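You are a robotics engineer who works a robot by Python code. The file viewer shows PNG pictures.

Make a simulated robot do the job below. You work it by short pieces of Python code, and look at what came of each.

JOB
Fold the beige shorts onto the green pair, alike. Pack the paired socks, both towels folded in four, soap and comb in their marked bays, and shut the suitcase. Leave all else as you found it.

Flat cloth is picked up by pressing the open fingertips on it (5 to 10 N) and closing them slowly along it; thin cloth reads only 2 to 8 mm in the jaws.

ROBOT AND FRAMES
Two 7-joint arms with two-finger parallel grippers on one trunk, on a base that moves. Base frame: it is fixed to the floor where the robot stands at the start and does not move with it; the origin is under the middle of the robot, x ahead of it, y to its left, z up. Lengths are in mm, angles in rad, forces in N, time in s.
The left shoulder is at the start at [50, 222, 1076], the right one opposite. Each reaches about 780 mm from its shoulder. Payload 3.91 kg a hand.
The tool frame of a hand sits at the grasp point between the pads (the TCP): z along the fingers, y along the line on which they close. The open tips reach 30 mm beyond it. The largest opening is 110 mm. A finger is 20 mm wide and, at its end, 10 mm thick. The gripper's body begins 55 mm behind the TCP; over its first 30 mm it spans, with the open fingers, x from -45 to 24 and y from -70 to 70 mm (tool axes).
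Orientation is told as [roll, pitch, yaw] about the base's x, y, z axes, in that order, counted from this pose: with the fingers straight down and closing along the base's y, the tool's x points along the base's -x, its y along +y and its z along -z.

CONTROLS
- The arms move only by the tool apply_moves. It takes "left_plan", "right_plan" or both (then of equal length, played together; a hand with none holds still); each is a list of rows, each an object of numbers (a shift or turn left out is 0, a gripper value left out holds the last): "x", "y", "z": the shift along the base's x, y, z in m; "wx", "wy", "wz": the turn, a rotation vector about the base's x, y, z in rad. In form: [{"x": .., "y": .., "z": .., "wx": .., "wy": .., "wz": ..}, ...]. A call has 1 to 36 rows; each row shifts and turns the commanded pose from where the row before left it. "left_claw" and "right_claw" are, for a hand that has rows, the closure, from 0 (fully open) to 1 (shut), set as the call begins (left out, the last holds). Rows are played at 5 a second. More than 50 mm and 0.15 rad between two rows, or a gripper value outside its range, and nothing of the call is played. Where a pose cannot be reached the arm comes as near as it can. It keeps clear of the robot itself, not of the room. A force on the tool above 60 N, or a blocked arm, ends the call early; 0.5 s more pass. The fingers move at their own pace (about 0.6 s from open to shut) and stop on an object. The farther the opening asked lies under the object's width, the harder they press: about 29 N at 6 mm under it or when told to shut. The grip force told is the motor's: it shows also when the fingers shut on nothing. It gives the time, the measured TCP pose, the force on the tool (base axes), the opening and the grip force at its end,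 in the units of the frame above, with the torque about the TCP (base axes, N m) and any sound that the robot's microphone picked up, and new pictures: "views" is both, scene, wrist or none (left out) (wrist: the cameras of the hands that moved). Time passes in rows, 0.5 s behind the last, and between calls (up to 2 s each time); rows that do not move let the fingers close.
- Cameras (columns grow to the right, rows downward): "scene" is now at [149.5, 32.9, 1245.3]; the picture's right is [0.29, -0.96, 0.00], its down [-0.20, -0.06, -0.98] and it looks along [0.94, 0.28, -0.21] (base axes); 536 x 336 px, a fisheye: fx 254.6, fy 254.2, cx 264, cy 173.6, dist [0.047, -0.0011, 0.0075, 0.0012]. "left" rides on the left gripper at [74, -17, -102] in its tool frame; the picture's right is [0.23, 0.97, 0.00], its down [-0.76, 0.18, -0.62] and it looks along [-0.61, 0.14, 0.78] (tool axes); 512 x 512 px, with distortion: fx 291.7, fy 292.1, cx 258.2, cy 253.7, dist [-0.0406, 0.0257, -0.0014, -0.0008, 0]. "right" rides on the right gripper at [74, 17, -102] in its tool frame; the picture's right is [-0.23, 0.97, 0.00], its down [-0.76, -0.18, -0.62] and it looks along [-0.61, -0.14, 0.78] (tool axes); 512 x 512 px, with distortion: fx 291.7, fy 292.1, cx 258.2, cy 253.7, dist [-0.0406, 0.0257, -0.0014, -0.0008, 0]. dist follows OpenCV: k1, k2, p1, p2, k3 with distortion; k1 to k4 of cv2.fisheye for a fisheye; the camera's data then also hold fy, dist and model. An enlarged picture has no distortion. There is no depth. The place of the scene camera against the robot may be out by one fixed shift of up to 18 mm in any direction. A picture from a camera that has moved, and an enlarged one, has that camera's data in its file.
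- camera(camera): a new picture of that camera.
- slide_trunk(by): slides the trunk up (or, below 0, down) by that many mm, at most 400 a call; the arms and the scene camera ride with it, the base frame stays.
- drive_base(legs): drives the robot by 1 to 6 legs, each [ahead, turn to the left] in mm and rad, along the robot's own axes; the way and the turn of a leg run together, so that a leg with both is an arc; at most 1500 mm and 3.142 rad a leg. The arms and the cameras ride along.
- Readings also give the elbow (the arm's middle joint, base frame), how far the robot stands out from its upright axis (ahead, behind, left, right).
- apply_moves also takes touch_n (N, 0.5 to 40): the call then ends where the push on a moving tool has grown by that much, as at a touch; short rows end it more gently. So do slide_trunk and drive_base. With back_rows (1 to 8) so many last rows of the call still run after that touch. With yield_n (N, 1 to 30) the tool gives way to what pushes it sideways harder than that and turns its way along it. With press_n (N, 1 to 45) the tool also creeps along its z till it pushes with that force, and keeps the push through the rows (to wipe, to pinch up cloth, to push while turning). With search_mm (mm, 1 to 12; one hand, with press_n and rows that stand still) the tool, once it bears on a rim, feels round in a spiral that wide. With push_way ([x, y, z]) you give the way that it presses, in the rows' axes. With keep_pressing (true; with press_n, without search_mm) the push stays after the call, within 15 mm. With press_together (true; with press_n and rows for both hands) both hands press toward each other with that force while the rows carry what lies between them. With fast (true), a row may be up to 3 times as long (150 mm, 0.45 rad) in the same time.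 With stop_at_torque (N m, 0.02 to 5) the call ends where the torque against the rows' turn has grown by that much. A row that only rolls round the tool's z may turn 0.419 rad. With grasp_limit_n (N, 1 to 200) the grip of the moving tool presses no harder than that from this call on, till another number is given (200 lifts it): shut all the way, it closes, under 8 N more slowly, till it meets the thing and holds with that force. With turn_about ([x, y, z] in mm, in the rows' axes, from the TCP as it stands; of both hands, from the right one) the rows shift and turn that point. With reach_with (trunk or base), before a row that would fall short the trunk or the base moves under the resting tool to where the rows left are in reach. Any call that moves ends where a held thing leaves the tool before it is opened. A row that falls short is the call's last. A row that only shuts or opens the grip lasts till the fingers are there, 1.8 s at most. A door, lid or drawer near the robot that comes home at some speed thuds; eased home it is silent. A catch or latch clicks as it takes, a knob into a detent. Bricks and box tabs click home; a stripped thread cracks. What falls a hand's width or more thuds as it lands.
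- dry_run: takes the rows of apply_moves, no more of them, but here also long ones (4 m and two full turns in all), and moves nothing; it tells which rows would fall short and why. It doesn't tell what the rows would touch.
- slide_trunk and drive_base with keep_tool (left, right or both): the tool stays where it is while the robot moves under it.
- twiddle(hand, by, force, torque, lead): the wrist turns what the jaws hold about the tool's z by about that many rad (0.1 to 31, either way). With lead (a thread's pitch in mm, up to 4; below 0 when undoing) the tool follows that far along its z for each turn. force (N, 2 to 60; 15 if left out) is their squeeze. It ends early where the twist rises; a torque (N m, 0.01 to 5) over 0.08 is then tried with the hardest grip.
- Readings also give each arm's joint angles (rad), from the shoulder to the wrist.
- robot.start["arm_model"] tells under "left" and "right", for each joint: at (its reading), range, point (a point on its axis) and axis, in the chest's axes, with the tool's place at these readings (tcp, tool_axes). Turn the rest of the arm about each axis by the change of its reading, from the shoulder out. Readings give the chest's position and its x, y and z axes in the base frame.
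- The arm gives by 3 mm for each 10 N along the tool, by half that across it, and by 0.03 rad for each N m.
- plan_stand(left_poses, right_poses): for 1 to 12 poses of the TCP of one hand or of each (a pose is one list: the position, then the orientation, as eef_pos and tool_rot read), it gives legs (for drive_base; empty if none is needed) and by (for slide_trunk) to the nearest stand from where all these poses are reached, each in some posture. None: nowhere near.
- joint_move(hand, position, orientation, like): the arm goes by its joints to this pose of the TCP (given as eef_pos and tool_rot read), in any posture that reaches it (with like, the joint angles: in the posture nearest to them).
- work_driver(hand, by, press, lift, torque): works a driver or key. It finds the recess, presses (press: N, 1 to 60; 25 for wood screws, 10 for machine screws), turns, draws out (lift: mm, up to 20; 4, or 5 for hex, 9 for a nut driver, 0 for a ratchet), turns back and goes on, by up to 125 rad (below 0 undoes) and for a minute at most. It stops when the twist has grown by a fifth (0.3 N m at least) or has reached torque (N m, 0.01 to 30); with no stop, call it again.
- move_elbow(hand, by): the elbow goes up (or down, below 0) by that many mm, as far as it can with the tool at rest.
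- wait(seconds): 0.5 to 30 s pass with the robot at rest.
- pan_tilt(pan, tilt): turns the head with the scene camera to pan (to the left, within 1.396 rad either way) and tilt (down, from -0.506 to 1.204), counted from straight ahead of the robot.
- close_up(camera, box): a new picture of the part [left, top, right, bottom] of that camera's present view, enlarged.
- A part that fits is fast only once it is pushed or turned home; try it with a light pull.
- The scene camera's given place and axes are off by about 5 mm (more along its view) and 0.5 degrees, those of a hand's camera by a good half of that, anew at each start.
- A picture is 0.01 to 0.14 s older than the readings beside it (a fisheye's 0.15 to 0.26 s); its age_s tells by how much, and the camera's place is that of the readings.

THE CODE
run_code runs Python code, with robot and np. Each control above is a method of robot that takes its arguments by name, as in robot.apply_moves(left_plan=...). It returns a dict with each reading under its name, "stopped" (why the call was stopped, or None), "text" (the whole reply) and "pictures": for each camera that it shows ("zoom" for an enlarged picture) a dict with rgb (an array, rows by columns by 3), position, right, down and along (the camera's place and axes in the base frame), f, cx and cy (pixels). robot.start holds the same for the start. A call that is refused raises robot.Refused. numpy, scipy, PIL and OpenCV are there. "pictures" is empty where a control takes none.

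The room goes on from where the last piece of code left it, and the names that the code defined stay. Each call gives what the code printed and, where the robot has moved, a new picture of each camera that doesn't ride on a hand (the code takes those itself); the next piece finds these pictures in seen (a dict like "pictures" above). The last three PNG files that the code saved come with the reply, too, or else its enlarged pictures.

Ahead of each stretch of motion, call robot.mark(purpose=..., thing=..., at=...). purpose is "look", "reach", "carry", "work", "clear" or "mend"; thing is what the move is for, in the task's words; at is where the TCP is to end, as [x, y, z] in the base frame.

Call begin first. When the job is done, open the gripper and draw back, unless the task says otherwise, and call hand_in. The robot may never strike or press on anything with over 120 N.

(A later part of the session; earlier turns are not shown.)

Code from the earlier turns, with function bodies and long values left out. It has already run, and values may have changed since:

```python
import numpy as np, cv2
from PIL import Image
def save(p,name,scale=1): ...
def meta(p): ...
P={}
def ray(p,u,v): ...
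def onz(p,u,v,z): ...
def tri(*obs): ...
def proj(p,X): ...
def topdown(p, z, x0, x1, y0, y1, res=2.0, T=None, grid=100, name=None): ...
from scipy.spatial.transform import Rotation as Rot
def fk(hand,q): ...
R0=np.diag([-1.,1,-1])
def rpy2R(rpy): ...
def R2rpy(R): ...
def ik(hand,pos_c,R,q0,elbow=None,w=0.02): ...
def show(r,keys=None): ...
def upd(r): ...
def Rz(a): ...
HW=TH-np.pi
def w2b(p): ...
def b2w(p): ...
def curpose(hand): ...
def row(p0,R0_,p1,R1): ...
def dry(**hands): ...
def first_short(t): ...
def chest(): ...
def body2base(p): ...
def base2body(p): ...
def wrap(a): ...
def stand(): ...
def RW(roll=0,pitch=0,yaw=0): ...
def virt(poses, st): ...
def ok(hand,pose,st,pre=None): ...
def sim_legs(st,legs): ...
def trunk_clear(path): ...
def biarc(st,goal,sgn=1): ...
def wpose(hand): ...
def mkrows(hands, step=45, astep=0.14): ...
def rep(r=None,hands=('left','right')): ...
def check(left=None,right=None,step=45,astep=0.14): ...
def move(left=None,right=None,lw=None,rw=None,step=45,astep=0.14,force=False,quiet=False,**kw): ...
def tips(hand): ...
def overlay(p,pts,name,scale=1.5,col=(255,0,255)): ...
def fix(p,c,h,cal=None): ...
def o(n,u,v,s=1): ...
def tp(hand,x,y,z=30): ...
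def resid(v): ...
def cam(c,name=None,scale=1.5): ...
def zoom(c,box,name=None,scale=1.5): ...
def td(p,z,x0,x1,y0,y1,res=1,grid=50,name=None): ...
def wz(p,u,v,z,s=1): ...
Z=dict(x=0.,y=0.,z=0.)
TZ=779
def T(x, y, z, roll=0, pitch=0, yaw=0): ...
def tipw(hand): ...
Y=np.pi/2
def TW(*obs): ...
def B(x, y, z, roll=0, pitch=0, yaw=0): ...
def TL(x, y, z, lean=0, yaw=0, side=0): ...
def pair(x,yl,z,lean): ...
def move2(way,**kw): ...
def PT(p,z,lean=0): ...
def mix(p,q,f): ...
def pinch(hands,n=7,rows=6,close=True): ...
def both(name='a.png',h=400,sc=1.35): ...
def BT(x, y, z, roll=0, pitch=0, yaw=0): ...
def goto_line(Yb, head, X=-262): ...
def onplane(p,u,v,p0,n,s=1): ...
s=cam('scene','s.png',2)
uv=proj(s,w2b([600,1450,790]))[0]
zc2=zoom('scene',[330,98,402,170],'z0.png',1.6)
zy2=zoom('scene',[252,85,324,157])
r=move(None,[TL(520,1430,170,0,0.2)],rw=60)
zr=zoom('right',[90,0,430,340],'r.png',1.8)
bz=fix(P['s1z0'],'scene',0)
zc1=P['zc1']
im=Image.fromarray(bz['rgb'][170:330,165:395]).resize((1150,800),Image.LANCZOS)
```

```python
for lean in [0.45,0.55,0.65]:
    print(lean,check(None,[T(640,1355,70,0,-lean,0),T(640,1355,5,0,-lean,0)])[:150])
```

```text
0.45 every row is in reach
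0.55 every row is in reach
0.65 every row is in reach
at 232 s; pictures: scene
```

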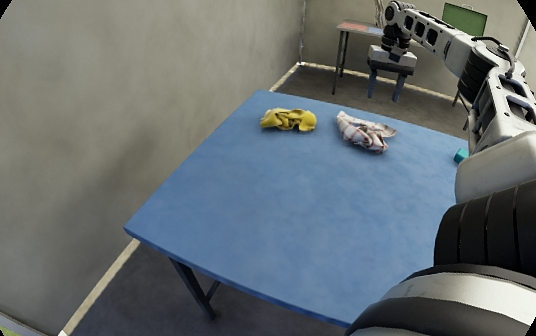

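```python
robot.mark(purpose='reach',thing='checked towel, a corner',at=w2b([628,1355,810]).tolist())
r=move(None,[T(615,1355,75,0,-0.47,0)],rw=46)
zr2=zoom('right',[120,20,420,320],'r.png',1.8)
```

```text
> right joints allow a turn about the tool's z of: [2.443, -3.491]
right W [ 601.1 1355.9  879.6] rpy [-0.   -0.47  0.01] F [ 1.7  0.8 -4.3] w 45.6 g 0.0 elb [ 250. 1250. 1096.] q [ 1.95  1.54 -2.18  0.91  1.48 -0.98  0.54]
stand [-2.478550e+02  1.414388e+03  1.101000e+00  1.096700e+03]
at 234 s; pictures: scene, r.png
```

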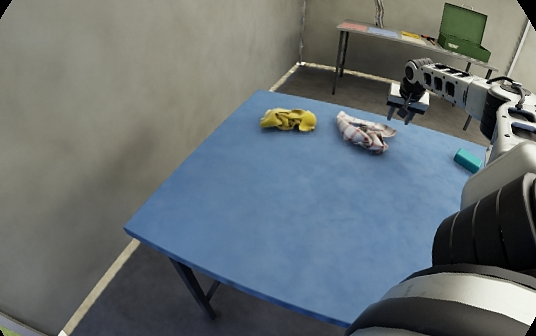

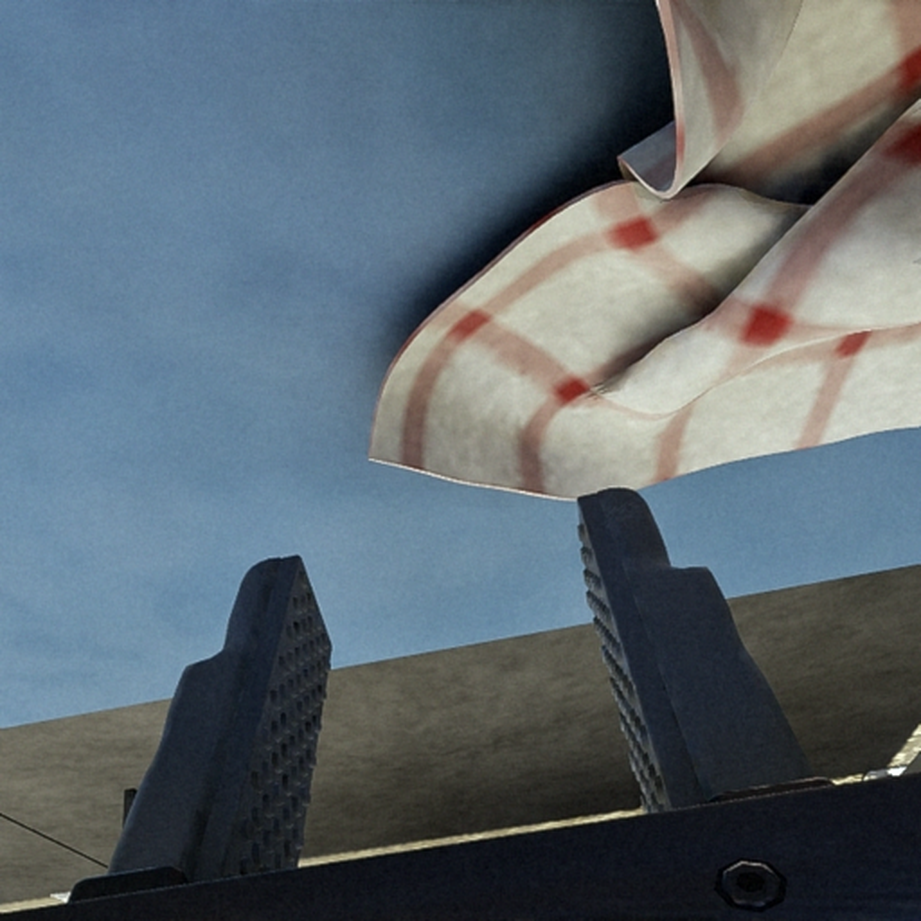

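```python
print('corner',TW((zr2,370,459,1.8),(zc2,760,409,1.6),(zc1,745,492,1.6),(bz,165+240/5,170+610/5,1)))
print('x1',TW((zr2,468,324,1.8),(zr,331,592,1.8),(zc2,650,461,1.6)))
print('x2',TW((zr2,571,390,1.8),(zr,383,638,1.8),(zc2,572,410,1.6)))
print('x3',TW((zr2,632,234,1.8),(zr,402,561,1.8)))
print('x4',TW((zr2,767,325,1.8),(zr,456,609,1.8),(zc2,477,373,1.6)))
```

```text
corner (array([ 636.3, 1340.7,  804.3]), [0.7, 2.1, 1.5, 3.0])
x1 (array([ 625.9, 1367. ,  785. ]), [1.2, 0.3, 0.9])
x2 (array([ 655.1, 1388.3,  780.7]), [1.5, 1.1, 2.5])
x3 (array([ 610.3, 1399.6,  788. ]), [0.7, 0.7])
x4 (array([ 625.6, 1423.1,  803.2]), [0.9, 1.0, 1.6])
at 234 s; pictures: none, as the robot has not moved
```

```python
r=move(None,[T(644,1350,35,0,-0.47,0),T(646,1350,11,0,-0.47,0)],step=20,quiet=True)
pinch(['right'],n=7)
zr2=zoom('right',[120,20,420,320],'r.png',1.8)
```

```text
pressed {'right': ([647.4, 1349.9, 6.6], -3.0, 7.1)}
  > right joints allow a turn about the tool's z of: [2.967, -3.142]
right W [ 633.7 1350.3  812.4] rpy [ 0.   -0.48 -0.01] F [0.5 2.9 7.2] w 1.9 g 28.9 elb [ 267. 1340. 1050.] q [ 1.27  1.2  -2.07  0.27  2.26 -0.8   0.13]
stand [-2.490310e+02  1.414626e+03  1.101000e+00  1.096700e+03]
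at 239 s; pictures: scene, r.png
```

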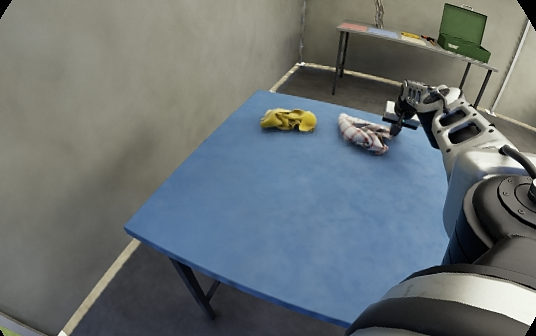

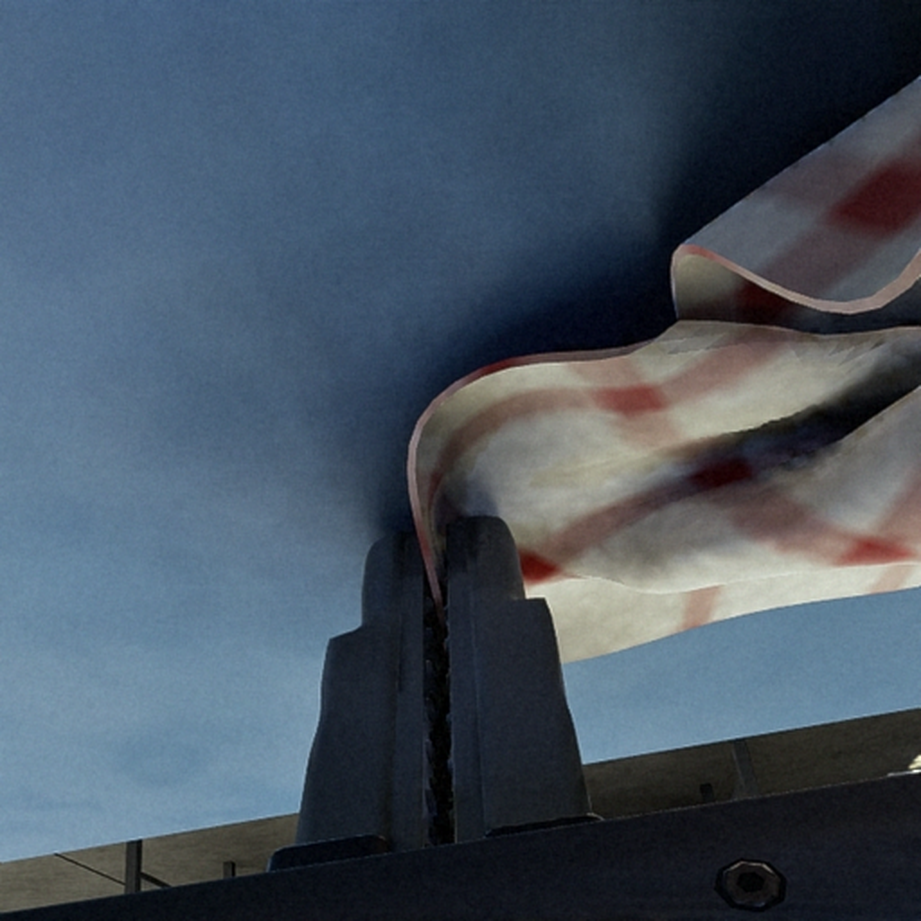

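```python
robot.mark(purpose='work',thing='checked towel, spreading it out',at=w2b([220,1290,1270]).tolist())
r=move(None,[T(620,1370,110,0,-0.47,0),T(520,1420,260,0,-0.4,0.3),T(400,1450,340,0,-0.3,0.9)],step=35,quiet=True)
r=upd(robot.slide_trunk(by=140))
print(check(None,[BT(480,-130,490,-0.0,-0.0,Y)]))
for rl_,pt_ in [(0.3,0),(0,-0.3),(0.3,-0.3),(0.5,0)]:
    Rb=Rz(chest()[1])@Rot.from_euler('x',rl_).as_matrix()@Rot.from_euler('y',pt_).as_matrix()@Rz(Y)@R0
    print(rl_,pt_,check(None,[(b2w(body2base([480,-130,TZ+490])-Rb@[0,0,30]),Rb)])[:120])
rep(); s=cam('scene','s.png',2)
```

```text
right hand would fall short: row 13, 14 (row 13: joint 2 at its end (1 is at the shoulder); short by 15.0 mm and 0.052 rad; another posture of the arm reaches the last pose; with reach_with the robot looks for a place from which the rows are in reach)
0.3 0 every row is in reach
0 -0.3 every row is in reach
0.3 -0.3 every row is in reach
0.5 0 every row is in reach
left W [-392.7 1858.1 1139.1] rpy [ 0.01 -0.2   0.6 ] F [-1.9  1.6 -0.9] w 45.6 g 0.1 elb [-675. 1719. 1245.] q [ 1.7   1.54 -1.35  2.24  1.74 -1.65  0.23]
right W [ 422.4 1436.1 1262. ] rpy [-0.01 -0.31  0.76] F [ 0.4  0.8 -1.9] w 1.9 g 28.5 elb [ 244. 1233. 1248.] q [ 2.17  1.59 -1.42  1.5   1.4  -2.01  0.17]
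stand [-2.478160e+02  1.414585e+03  1.101000e+00  1.236800e+03]
at 246 s; pictures: scene, s.png
```

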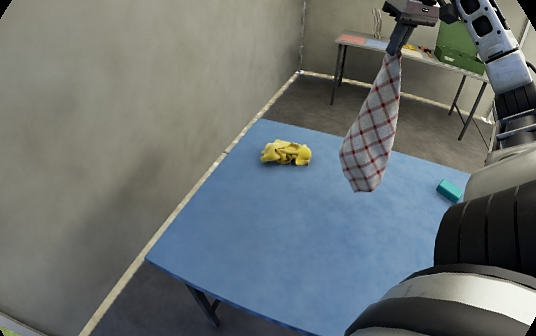

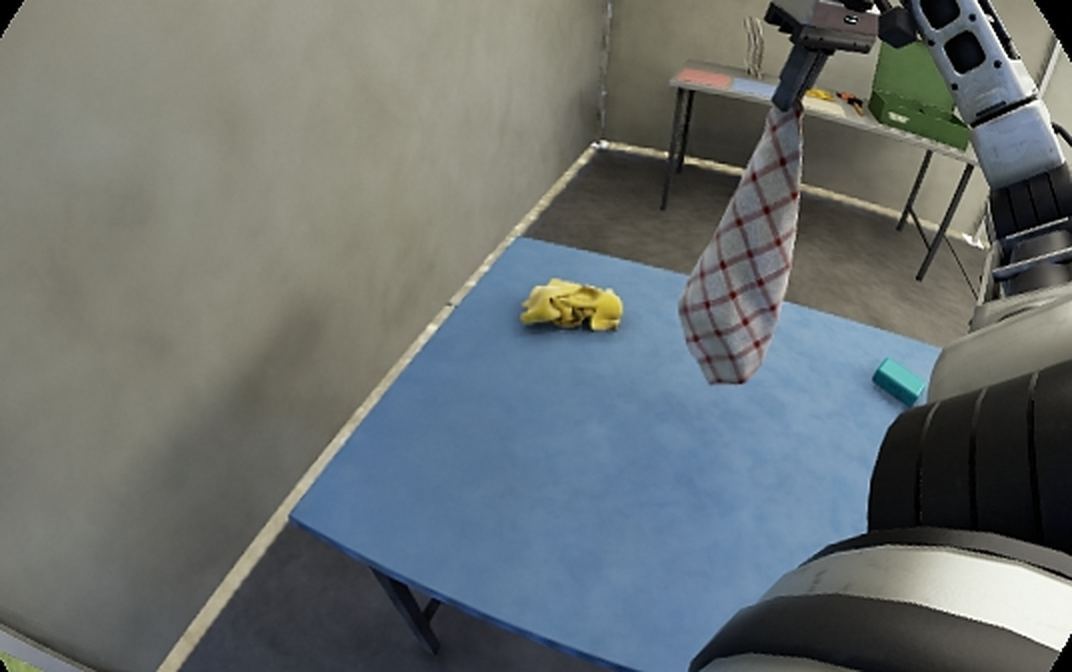

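```python
zt0=zoom('scene',[300,45,450,195],'z0.png',1.5)
def BR(x,y,z,rx=0,ry=0,yaw=0):
    # fingertip pose in the body frame: yaw first, then tilts about the body's y and x
    Rb=Rz(chest()[1])@Rot.from_euler('x',rx).as_matrix()@Rot.from_euler('y',ry).as_matrix()@Rz(yaw)@R0
    return (b2w(body2base([x,y,TZ+z])-Rb@[0,0,30]),Rb)
r=move([BR(330,330,300,0,-0.3,-0.6)],[BR(490,-110,470,0.4,0,Y)],step=35)
st=stand(); r=upd(robot.drive_base(legs=[[0,float(-st[2])]]))
r=upd(robot.pan_tilt(pan=-0.1,tilt=0.65)); rep(r)
s=cam('scene','s.png',2); l,rr=both()
```

```text
> left joints allow a turn about the tool's z of: [3.142, -2.793]
  > right joints allow a turn about the tool's z of: [3.84, -2.269]
left W [-397.3 1849.3 1107.8] rpy [ 0.17 -0.24  0.48] F [-1.3  0.5  0.3] w 45.6 g 0.0 elb [-688. 1698. 1240.] q [ 1.63  1.62 -1.39  2.41  1.54 -1.53  0.19]
right W [  81.1 1797.3 1276.9] rpy [ 0.   -0.4   2.67] F [-1.7  1.2  2.1] w 1.9 g 28.3 elb [ 212. 1519. 1314.] q [ 1.85  0.56 -1.27  1.29  1.97 -1.76 -0.67]
stand [-2.479530e+02  1.414408e+03  1.101000e+00  1.235800e+03]
left W [  80.2 1737.8 1108.3] rpy [ 0.17 -0.24 -0.64] F [0.1 2.  0. ] w 45.6 g 0.1 elb [-182. 1934. 1240.] q [ 1.63  1.62 -1.39  2.41  1.54 -1.53  0.19]
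right W [ 240.  1282.8 1276.7] rpy [-0.   -0.4   1.55] F [0.8 2.8 2. ] w 1.9 g 29.5 elb [  45. 1044. 1313.] q [ 1.85  0.56 -1.26  1.3   1.97 -1.76 -0.67]
stand [-2.478550e+02  1.414388e+03 -2.100000e-02  1.235900e+03]
at 257 s; pictures: scene, z0.png, s.png, a.png
```

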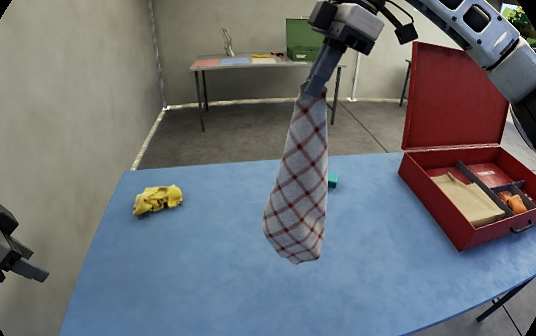

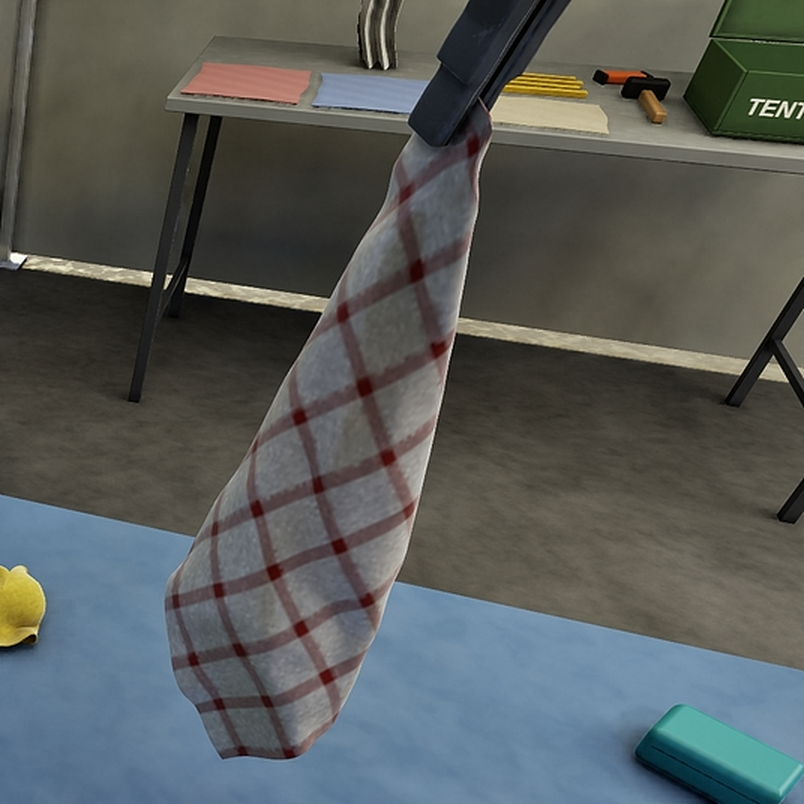

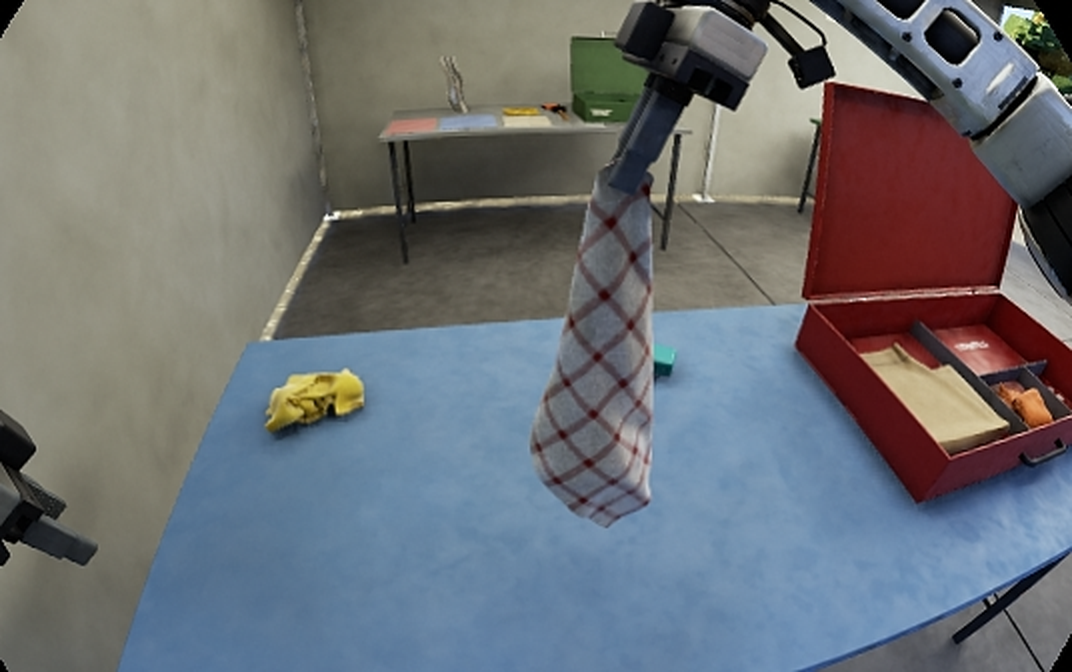

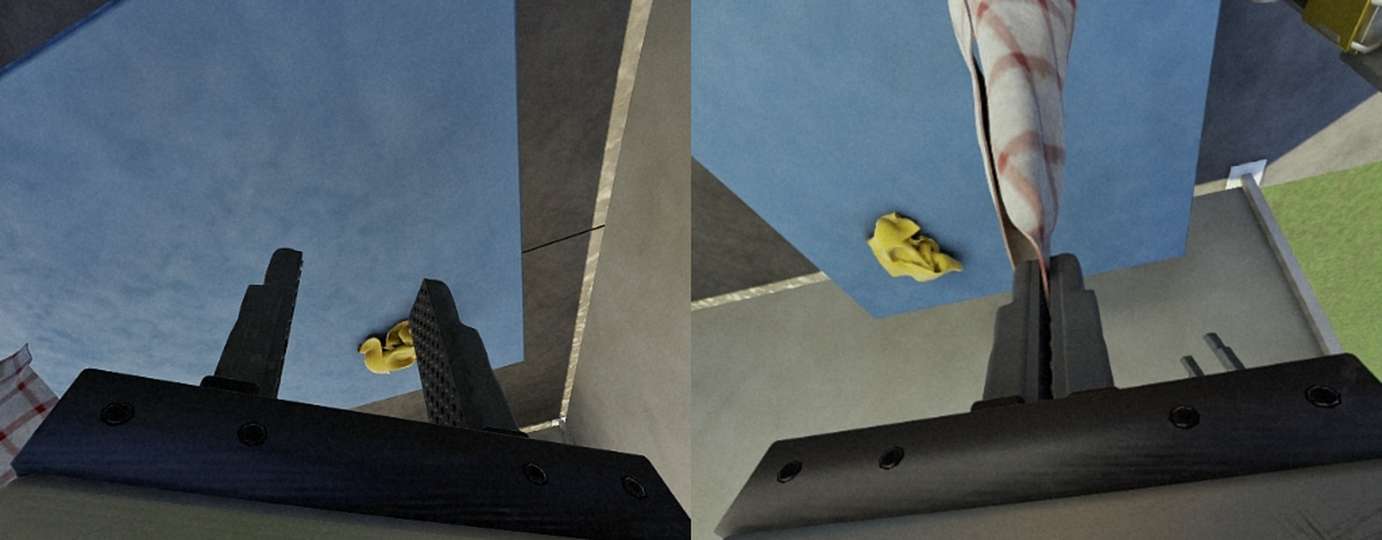

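```python
Lp=[T(170,1600,260,0,-0.6,-1.2),T(240,1520,230,0,-0.8,-Y)]
Rp=[TL(240,1290,470,0.15,Y+1.0,0.25),TL(240,1290,470,0.15,Y+2.0,0.25)]
print(check(Lp,Rp))
r=move(Lp,Rp,astep=0.12)
zt=zoom('scene',[190,70,400,280],'z0.png',1.7); l=cam('left','l.png'); rr=cam('right','r.png')
```

```text
every row is in reach
  > left joints allow a turn about the tool's z of: [1.92, -4.538]
  > right joints allow a turn about the tool's z of: [5.76, -0.349]
left W [ 240.1 1541.2 1030. ] rpy [-0.   -0.8  -1.57] F [1.3 5.4 2.5] w 45.6 g 0.1 elb [   8. 1850. 1184.] q [ 1.3   0.89 -1.42  1.58  2.09 -1.03 -1.08]
right W [ 235.1 1282.6 1277.1] rpy [-0.16  0.24 -2.75] F [-0.5  4.1  3.1] w 1.9 g 28.8 elb [  49. 1048. 1308.] q [ 1.82  0.54 -1.17  1.43  1.75 -1.82 -2.59]
stand [-2.47875e+02  1.41429e+03 -2.10000e-02  1.23590e+03]
at 264 s; pictures: scene, z0.png, l.png, r.png
```

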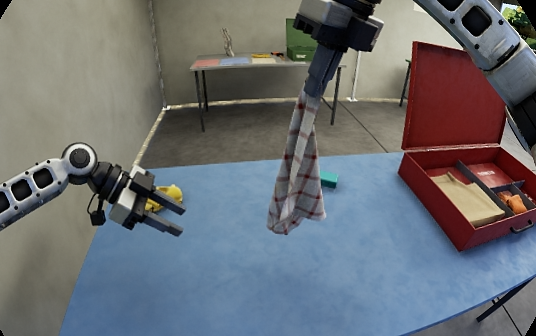

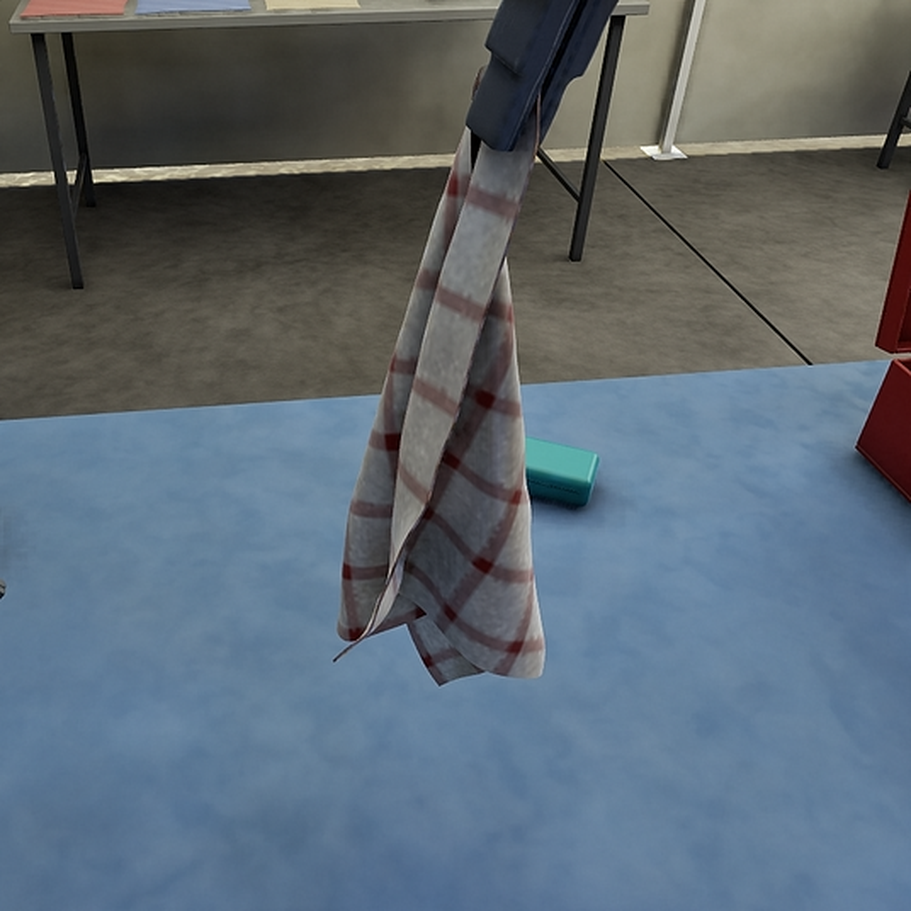

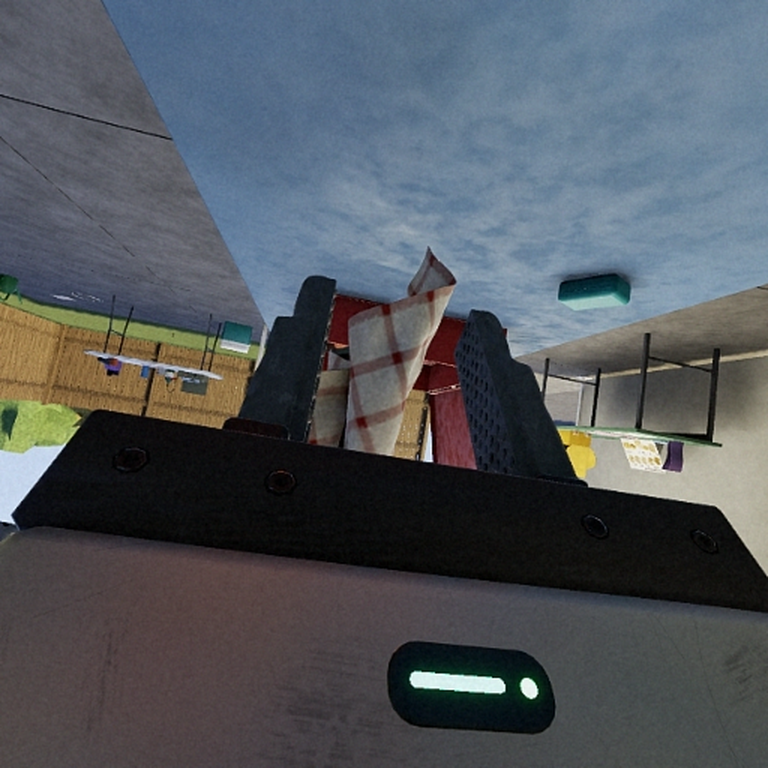

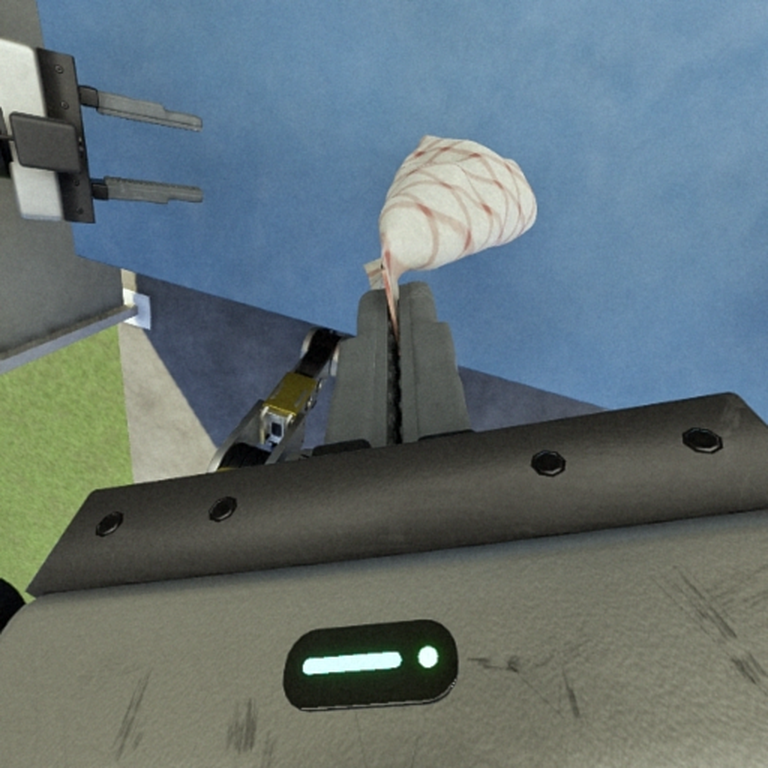

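```python
zr=zoom('right',[200,70,370,240],'r.png',1.6); zl=zoom('left',[170,150,330,310],'l.png',1.6)
zt2=zoom('scene',[255,175,335,255],'z0.png',1.6)
print('corner B',TW((zt,334,660,1.7),(rr,364,266,1.5)))
print('lowest',TW((zt,440,686,1.7),(l,429,246,1.5)))
print('lobe',TW((zt,352,641,1.7),(l,352,318,1.5)))
```

```text
corner B (array([ 189.8, 1354.2, 1030. ]), [1.1, 1.1])
lowest (array([ 295.6, 1264.7,  866. ]), [2.0, 2.0])
lobe (array([ 236.6, 1335.9,  973.6]), [9.5, 9.5])
at 267 s; pictures: r.png, l.png, z0.png
```

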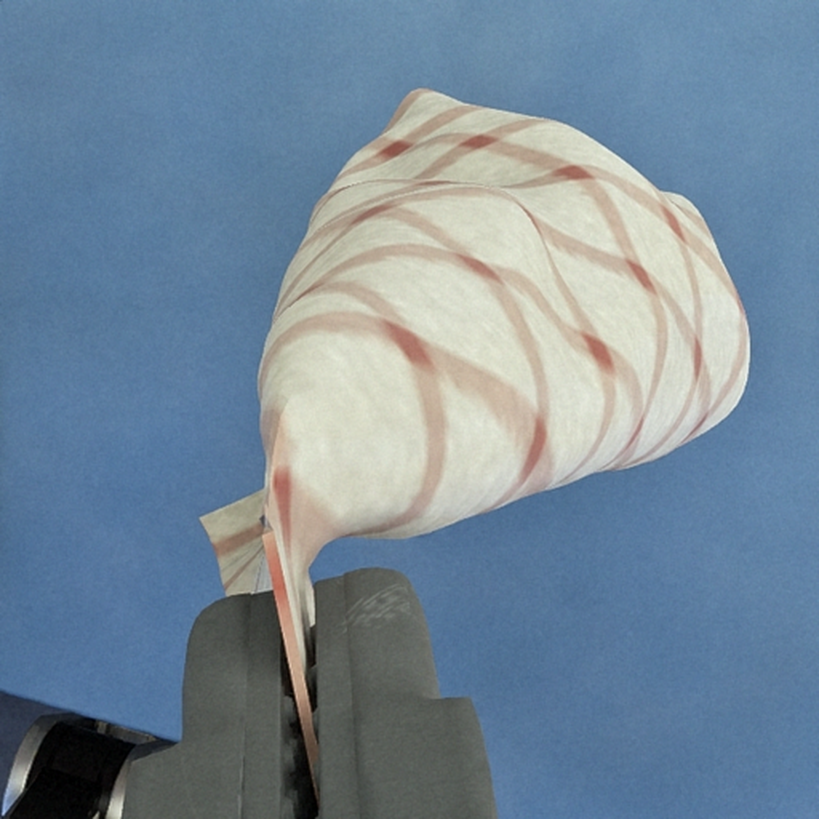

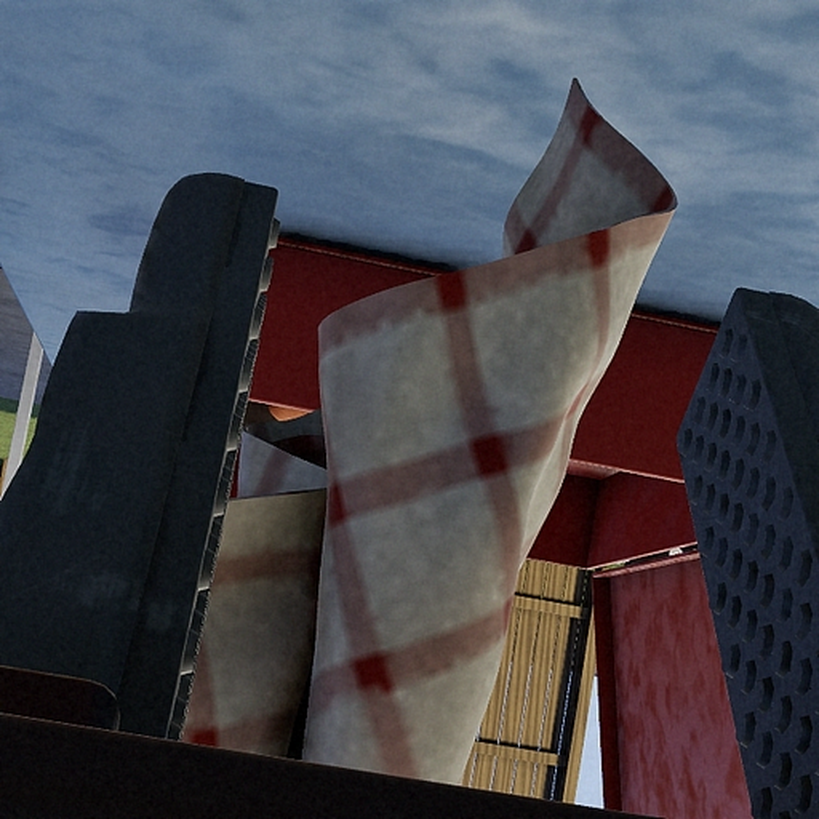

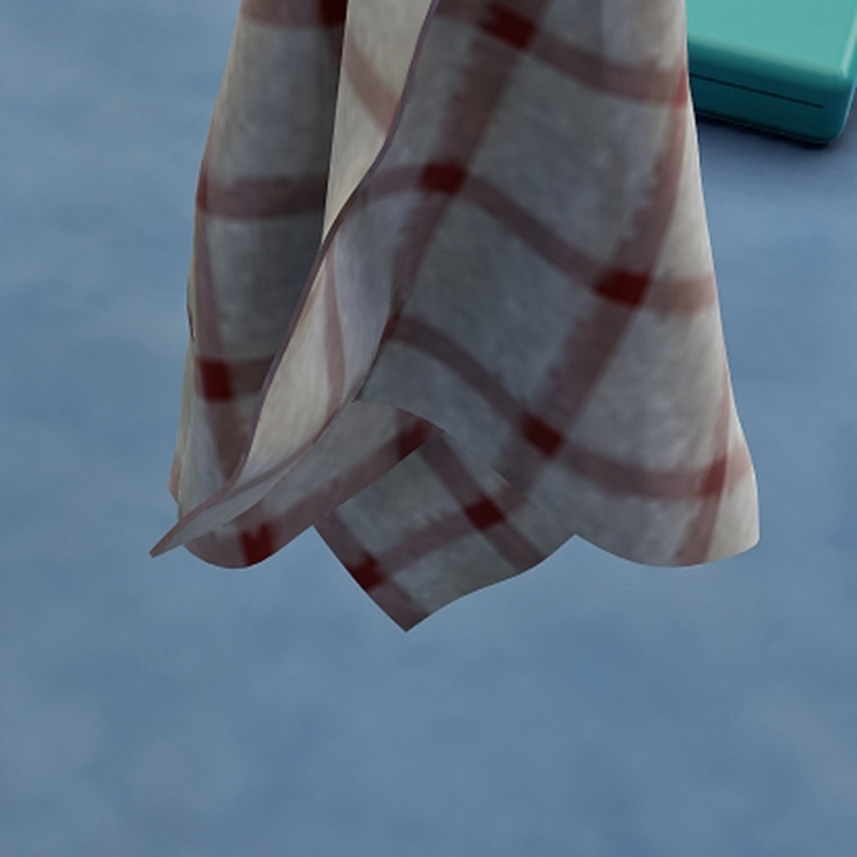

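```python
def lineplane(p,a_,b_,s):
    o,d1=ray(p,(a_[0]+.5)/s-.5,(a_[1]+.5)/s-.5); o,d2=ray(p,(b_[0]+.5)/s-.5,(b_[1]+.5)/s-.5); n=np.cross(d1,d2); return n/np.linalg.norm(n)
def edge_dir(*obs):
    N=np.array([lineplane(*o_) for o_ in obs]); d=np.linalg.svd(N)[2][-1]; return np.round(Rz(-HW)@d,2)
print('B',TW((zt2,150,555,1.6),(zr,199,517,1.6)))
print('bottom edge',edge_dir((zt2,(150,555),(250,505),1.6),(zr,(199,517),(263,491),1.6),(zl,(228,500),(327,489),1.6)))
print('up edge',edge_dir((zt2,(150,555),(238,472),1.6),(zr,(199,517),(218,552),1.6)))
print('up edge pt',TW((zt2,238,474,1.6),(zr,217,549,1.6)))
```

```text
B (array([ 190.1, 1355.6, 1030. ]), [1.3, 1.3])
bottom edge [ 0.54 -0.8  -0.24]
up edge [-0.14 -0.51  0.85]
up edge pt (array([ 188.6, 1343.2, 1050.5]), [3.1, 3.1])
at 267 s; pictures: none, as the robot has not moved
```

```python
def AX(tip,zdir,ydir):
    z=np.array(zdir,float); z/=np.linalg.norm(z); y=np.array(ydir,float); y-=z*(y@z); y/=np.linalg.norm(y)
    Rw=np.stack([np.cross(y,z),y,z],1); return (np.array(tip,float)-30*z,Rz(HW)@Rw)
Bc=np.array([190,1355.5,1030.]); e1=np.array([0.54,-0.8,-0.24]); e2=np.array([-0.14,-0.51,0.85]); nn=np.array([0.81,0.43,0.39])
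G=Bc+28*e1+11*e2
Lp=[AX(G-110*e1,e1,nn),AX(G-50*e1,e1,nn)]
print(check(Lp+[AX(G,e1,nn)]))
r=move(Lp,None,lw=30,step=[40,25])
zl=zoom('left',[140,90,380,330],'l.png',1.6); zt2=zoom('scene',[215,165,335,285],'z0.png',1.6)
```

```text
every row is in reach
  > left joints allow a turn about the tool's z of: [5.061, -2.967]
left W [ 160.2 1391.9 1052.2] rpy [ 1.01 -1.09 -2.04] F [2.3 3.2 2.2] w 29.8 g 0.1 elb [ -36. 1814. 1057.] q [ 0.67  0.72 -1.13  2.21  0.29 -0.54  0.23]
stand [-2.479330e+02  1.414506e+03 -2.100000e-02  1.235800e+03]
at 271 s; pictures: scene, l.png, z0.png
```

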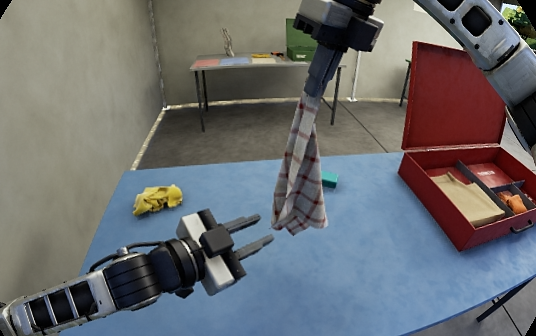

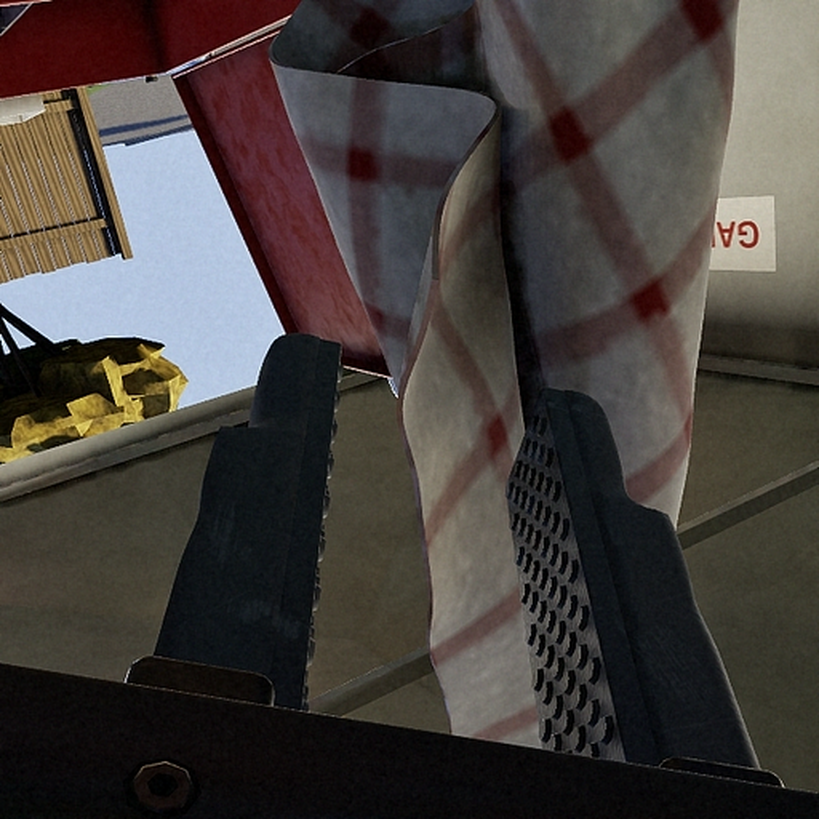

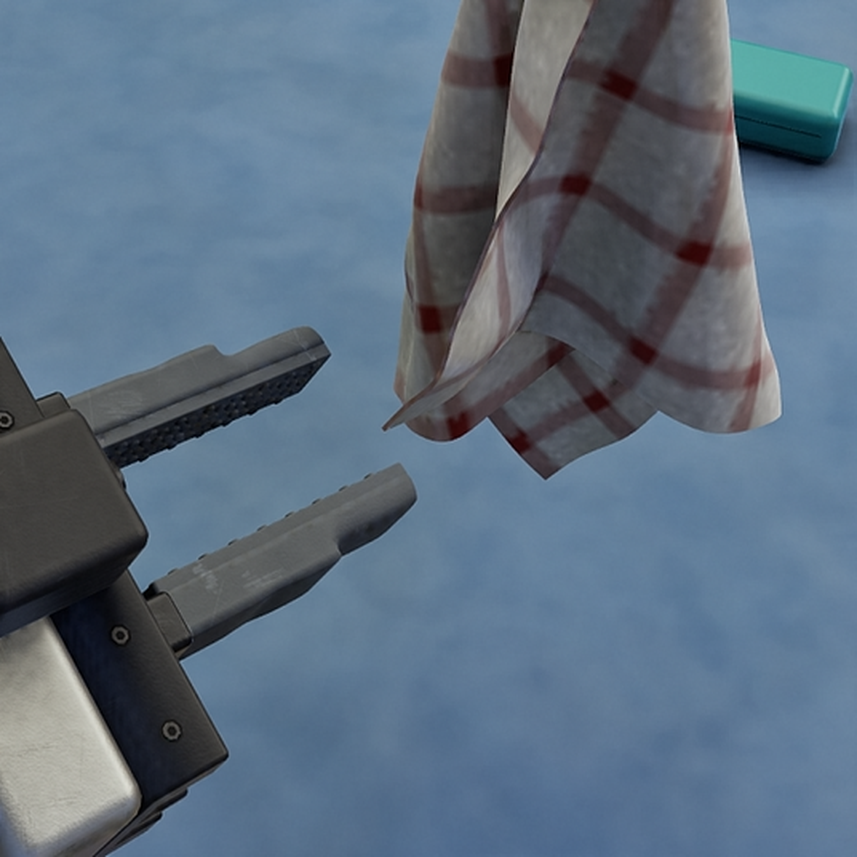

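```python
r=move([AX(G-3*nn,e1,nn)],None,step=20,quiet=True)
zl0=zoom('left',[140,90,380,330],'l0.png',1.3)
r=upd(robot.apply_moves(left_plan=[Z]*4,left_claw=1,grasp_limit_n=200)); rep(r,['left'])
zl=zoom('left',[140,90,380,330],'l.png',1.3); zt2=zoom('scene',[215,165,335,285],'z0.png',1.3)
```

```text
> left joints allow a turn about the tool's z of: [5.236, -2.443]
left W [ 184.4 1350.1 1038. ] rpy [ 1.02 -1.09 -2.05] F [1.5 0.9 1.1] w 1.9 g 29.2 elb [ -15. 1771. 1039.] q [ 0.7   0.55 -1.16  2.04  0.26 -0.54  0.2 ]
stand [-2.478550e+02  1.414388e+03 -2.100000e-02  1.235800e+03]
at 274 s; pictures: scene, l0.png, l.png, z0.png
```

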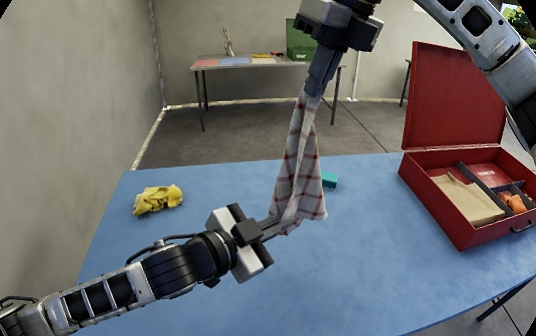

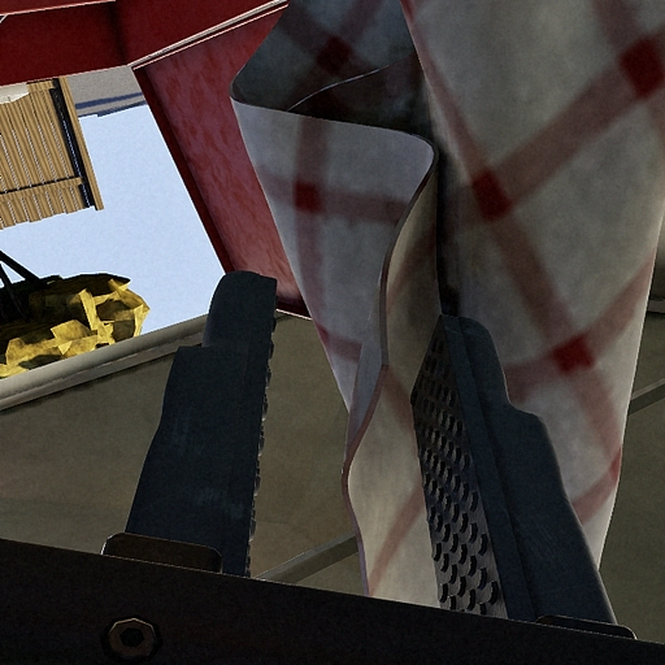

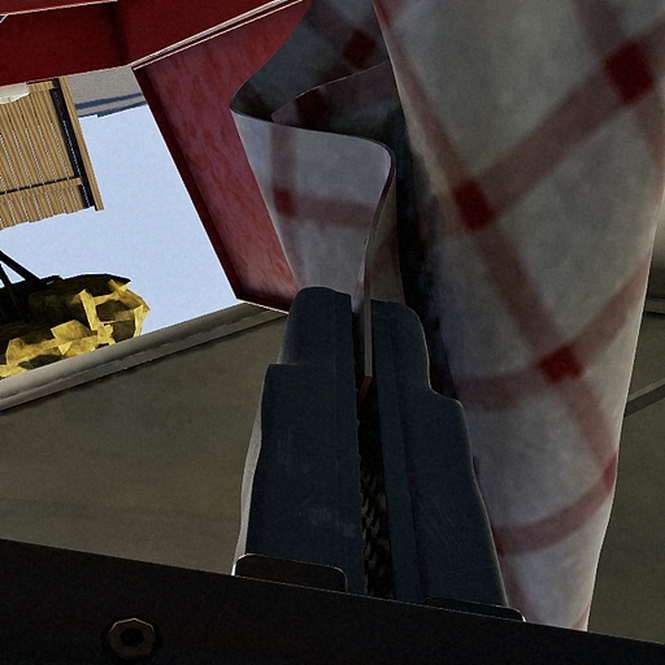

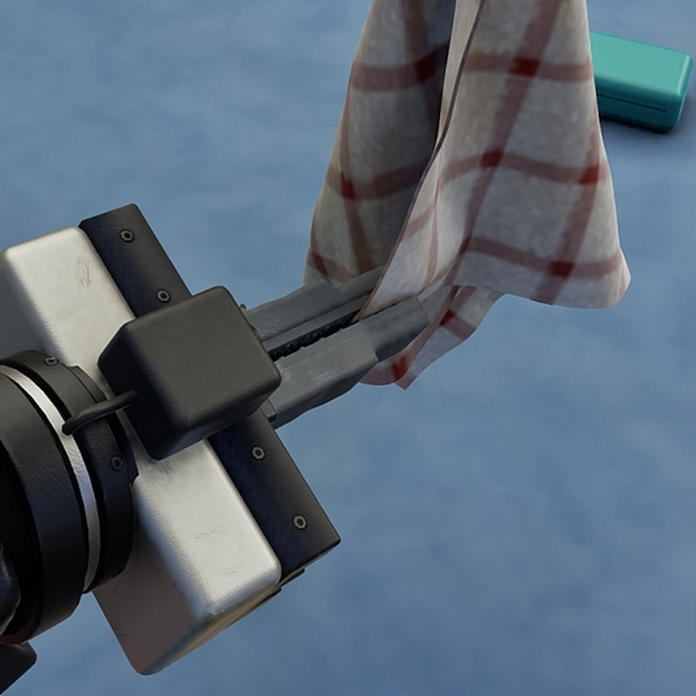

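```python
def HP2(N,al,s,h,sep,lean=0,sl=0.0,sr=0.0,dl=0,dr=0):
    # both fingertip poses for a held edge: N origin (W), al heading of the laying direction, s along it, h height
    d=np.array([np.cos(al),np.sin(al)]); l_=np.array([-d[1],d[0]]); out=[]
    for sg,side,dz in ((1,-sl,dl),(-1,sr,dr)):
        Rw=Rz(al)@Rot.from_euler('y',-lean).as_matrix()@Rot.from_euler('x',side).as_matrix()@Rz(-sg*Y)@R0
        c=np.array(N)+s*d+sg*sep/2*l_
        out.append((np.array([c[0],c[1],TZ+h+dz])-Rw@[0,0,30],Rz(HW)@Rw))
    return tuple(out)
def slerp(a_,b_,f):
    return (a_[0]*(1-f)+b_[0]*f,(Rot.from_rotvec(f*Rot.from_matrix(b_[1]@a_[1].T).as_rotvec()).as_matrix())@a_[1])
def tipof(p): return p[0]+Rz(-HW)@p[1]@[0,0,30]
def withtip(p,t): return (np.array(t)-Rz(-HW)@p[1]@[0,0,30],p[1])
def swing(end,n=5,slack=8):
    cur=(wpose('left'),wpose('right')); tl0,tr0=tipof(cur[0]),tipof(cur[1]); tl1,tr1=tipof(end[0]),tipof(end[1])
    d0=np.linalg.norm(tl0-tr0); d1=np.linalg.norm(tl1-tr1); way=[]
    for i in range(1,n+1):
        f=i/n; m=(tl0+tr0)/2*(1-f)+(tl1+tr1)/2*f; u=(tl0-tr0)/d0*(1-f)+(tl1-tr1)/d1*f; u/=np.linalg.norm(u)
        dd=d0*(1-f)+d1*f-slack*np.sin(np.pi*f)
        way.append((withtip(slerp(cur[0],end[0],f),m+u*dd/2),withtip(slerp(cur[1],end[1],f),m-u*dd/2)))
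    return way
print(tipw('left'),tipw('right'),np.linalg.norm(tipw('left')-tipw('right')))
N1=(151,1353); al=0.52
way=swing(HP2(N1,al,0,385,218,0,0.05,0.65))
print(check([w_[0] for w_ in way],[w_[1] for w_ in way]))
r=move2(way,step=25,astep=0.12)
zt=zoom('scene',[130,70,396,336],'z0.png',1.7); l,rr=both()
```

```text
[ 200.8 1326.   251.8] [ 239.8 1290.   469.3] 223.8822235015545
every row is in reach
  > left joints allow a turn about the tool's z of: [3.491, -3.142]
  > right joints allow a turn about the tool's z of: [4.712, -1.745]
left W [  96.4 1449.3 1194.4] rpy [ 0.   -0.05 -1.05] F [-2.3  4.3 -1.2] w 1.9 g 29.1 elb [  83. 1731. 1297.] q [ 1.76  0.41 -1.26  1.93  1.86 -1.82  0.55]
right W [ 214.4 1242.3 1187.4] rpy [-0.   -0.65  2.09] F [3.5 2.2 4.5] w 1.9 g 29.1 elb [  27. 1004. 1270.] q [ 1.7   0.73 -1.44  1.32  2.27 -1.71 -1.37]
stand [-2.478550e+02  1.414388e+03 -2.100000e-02  1.236800e+03]
at 279 s; pictures: scene, z0.png, a.png
```

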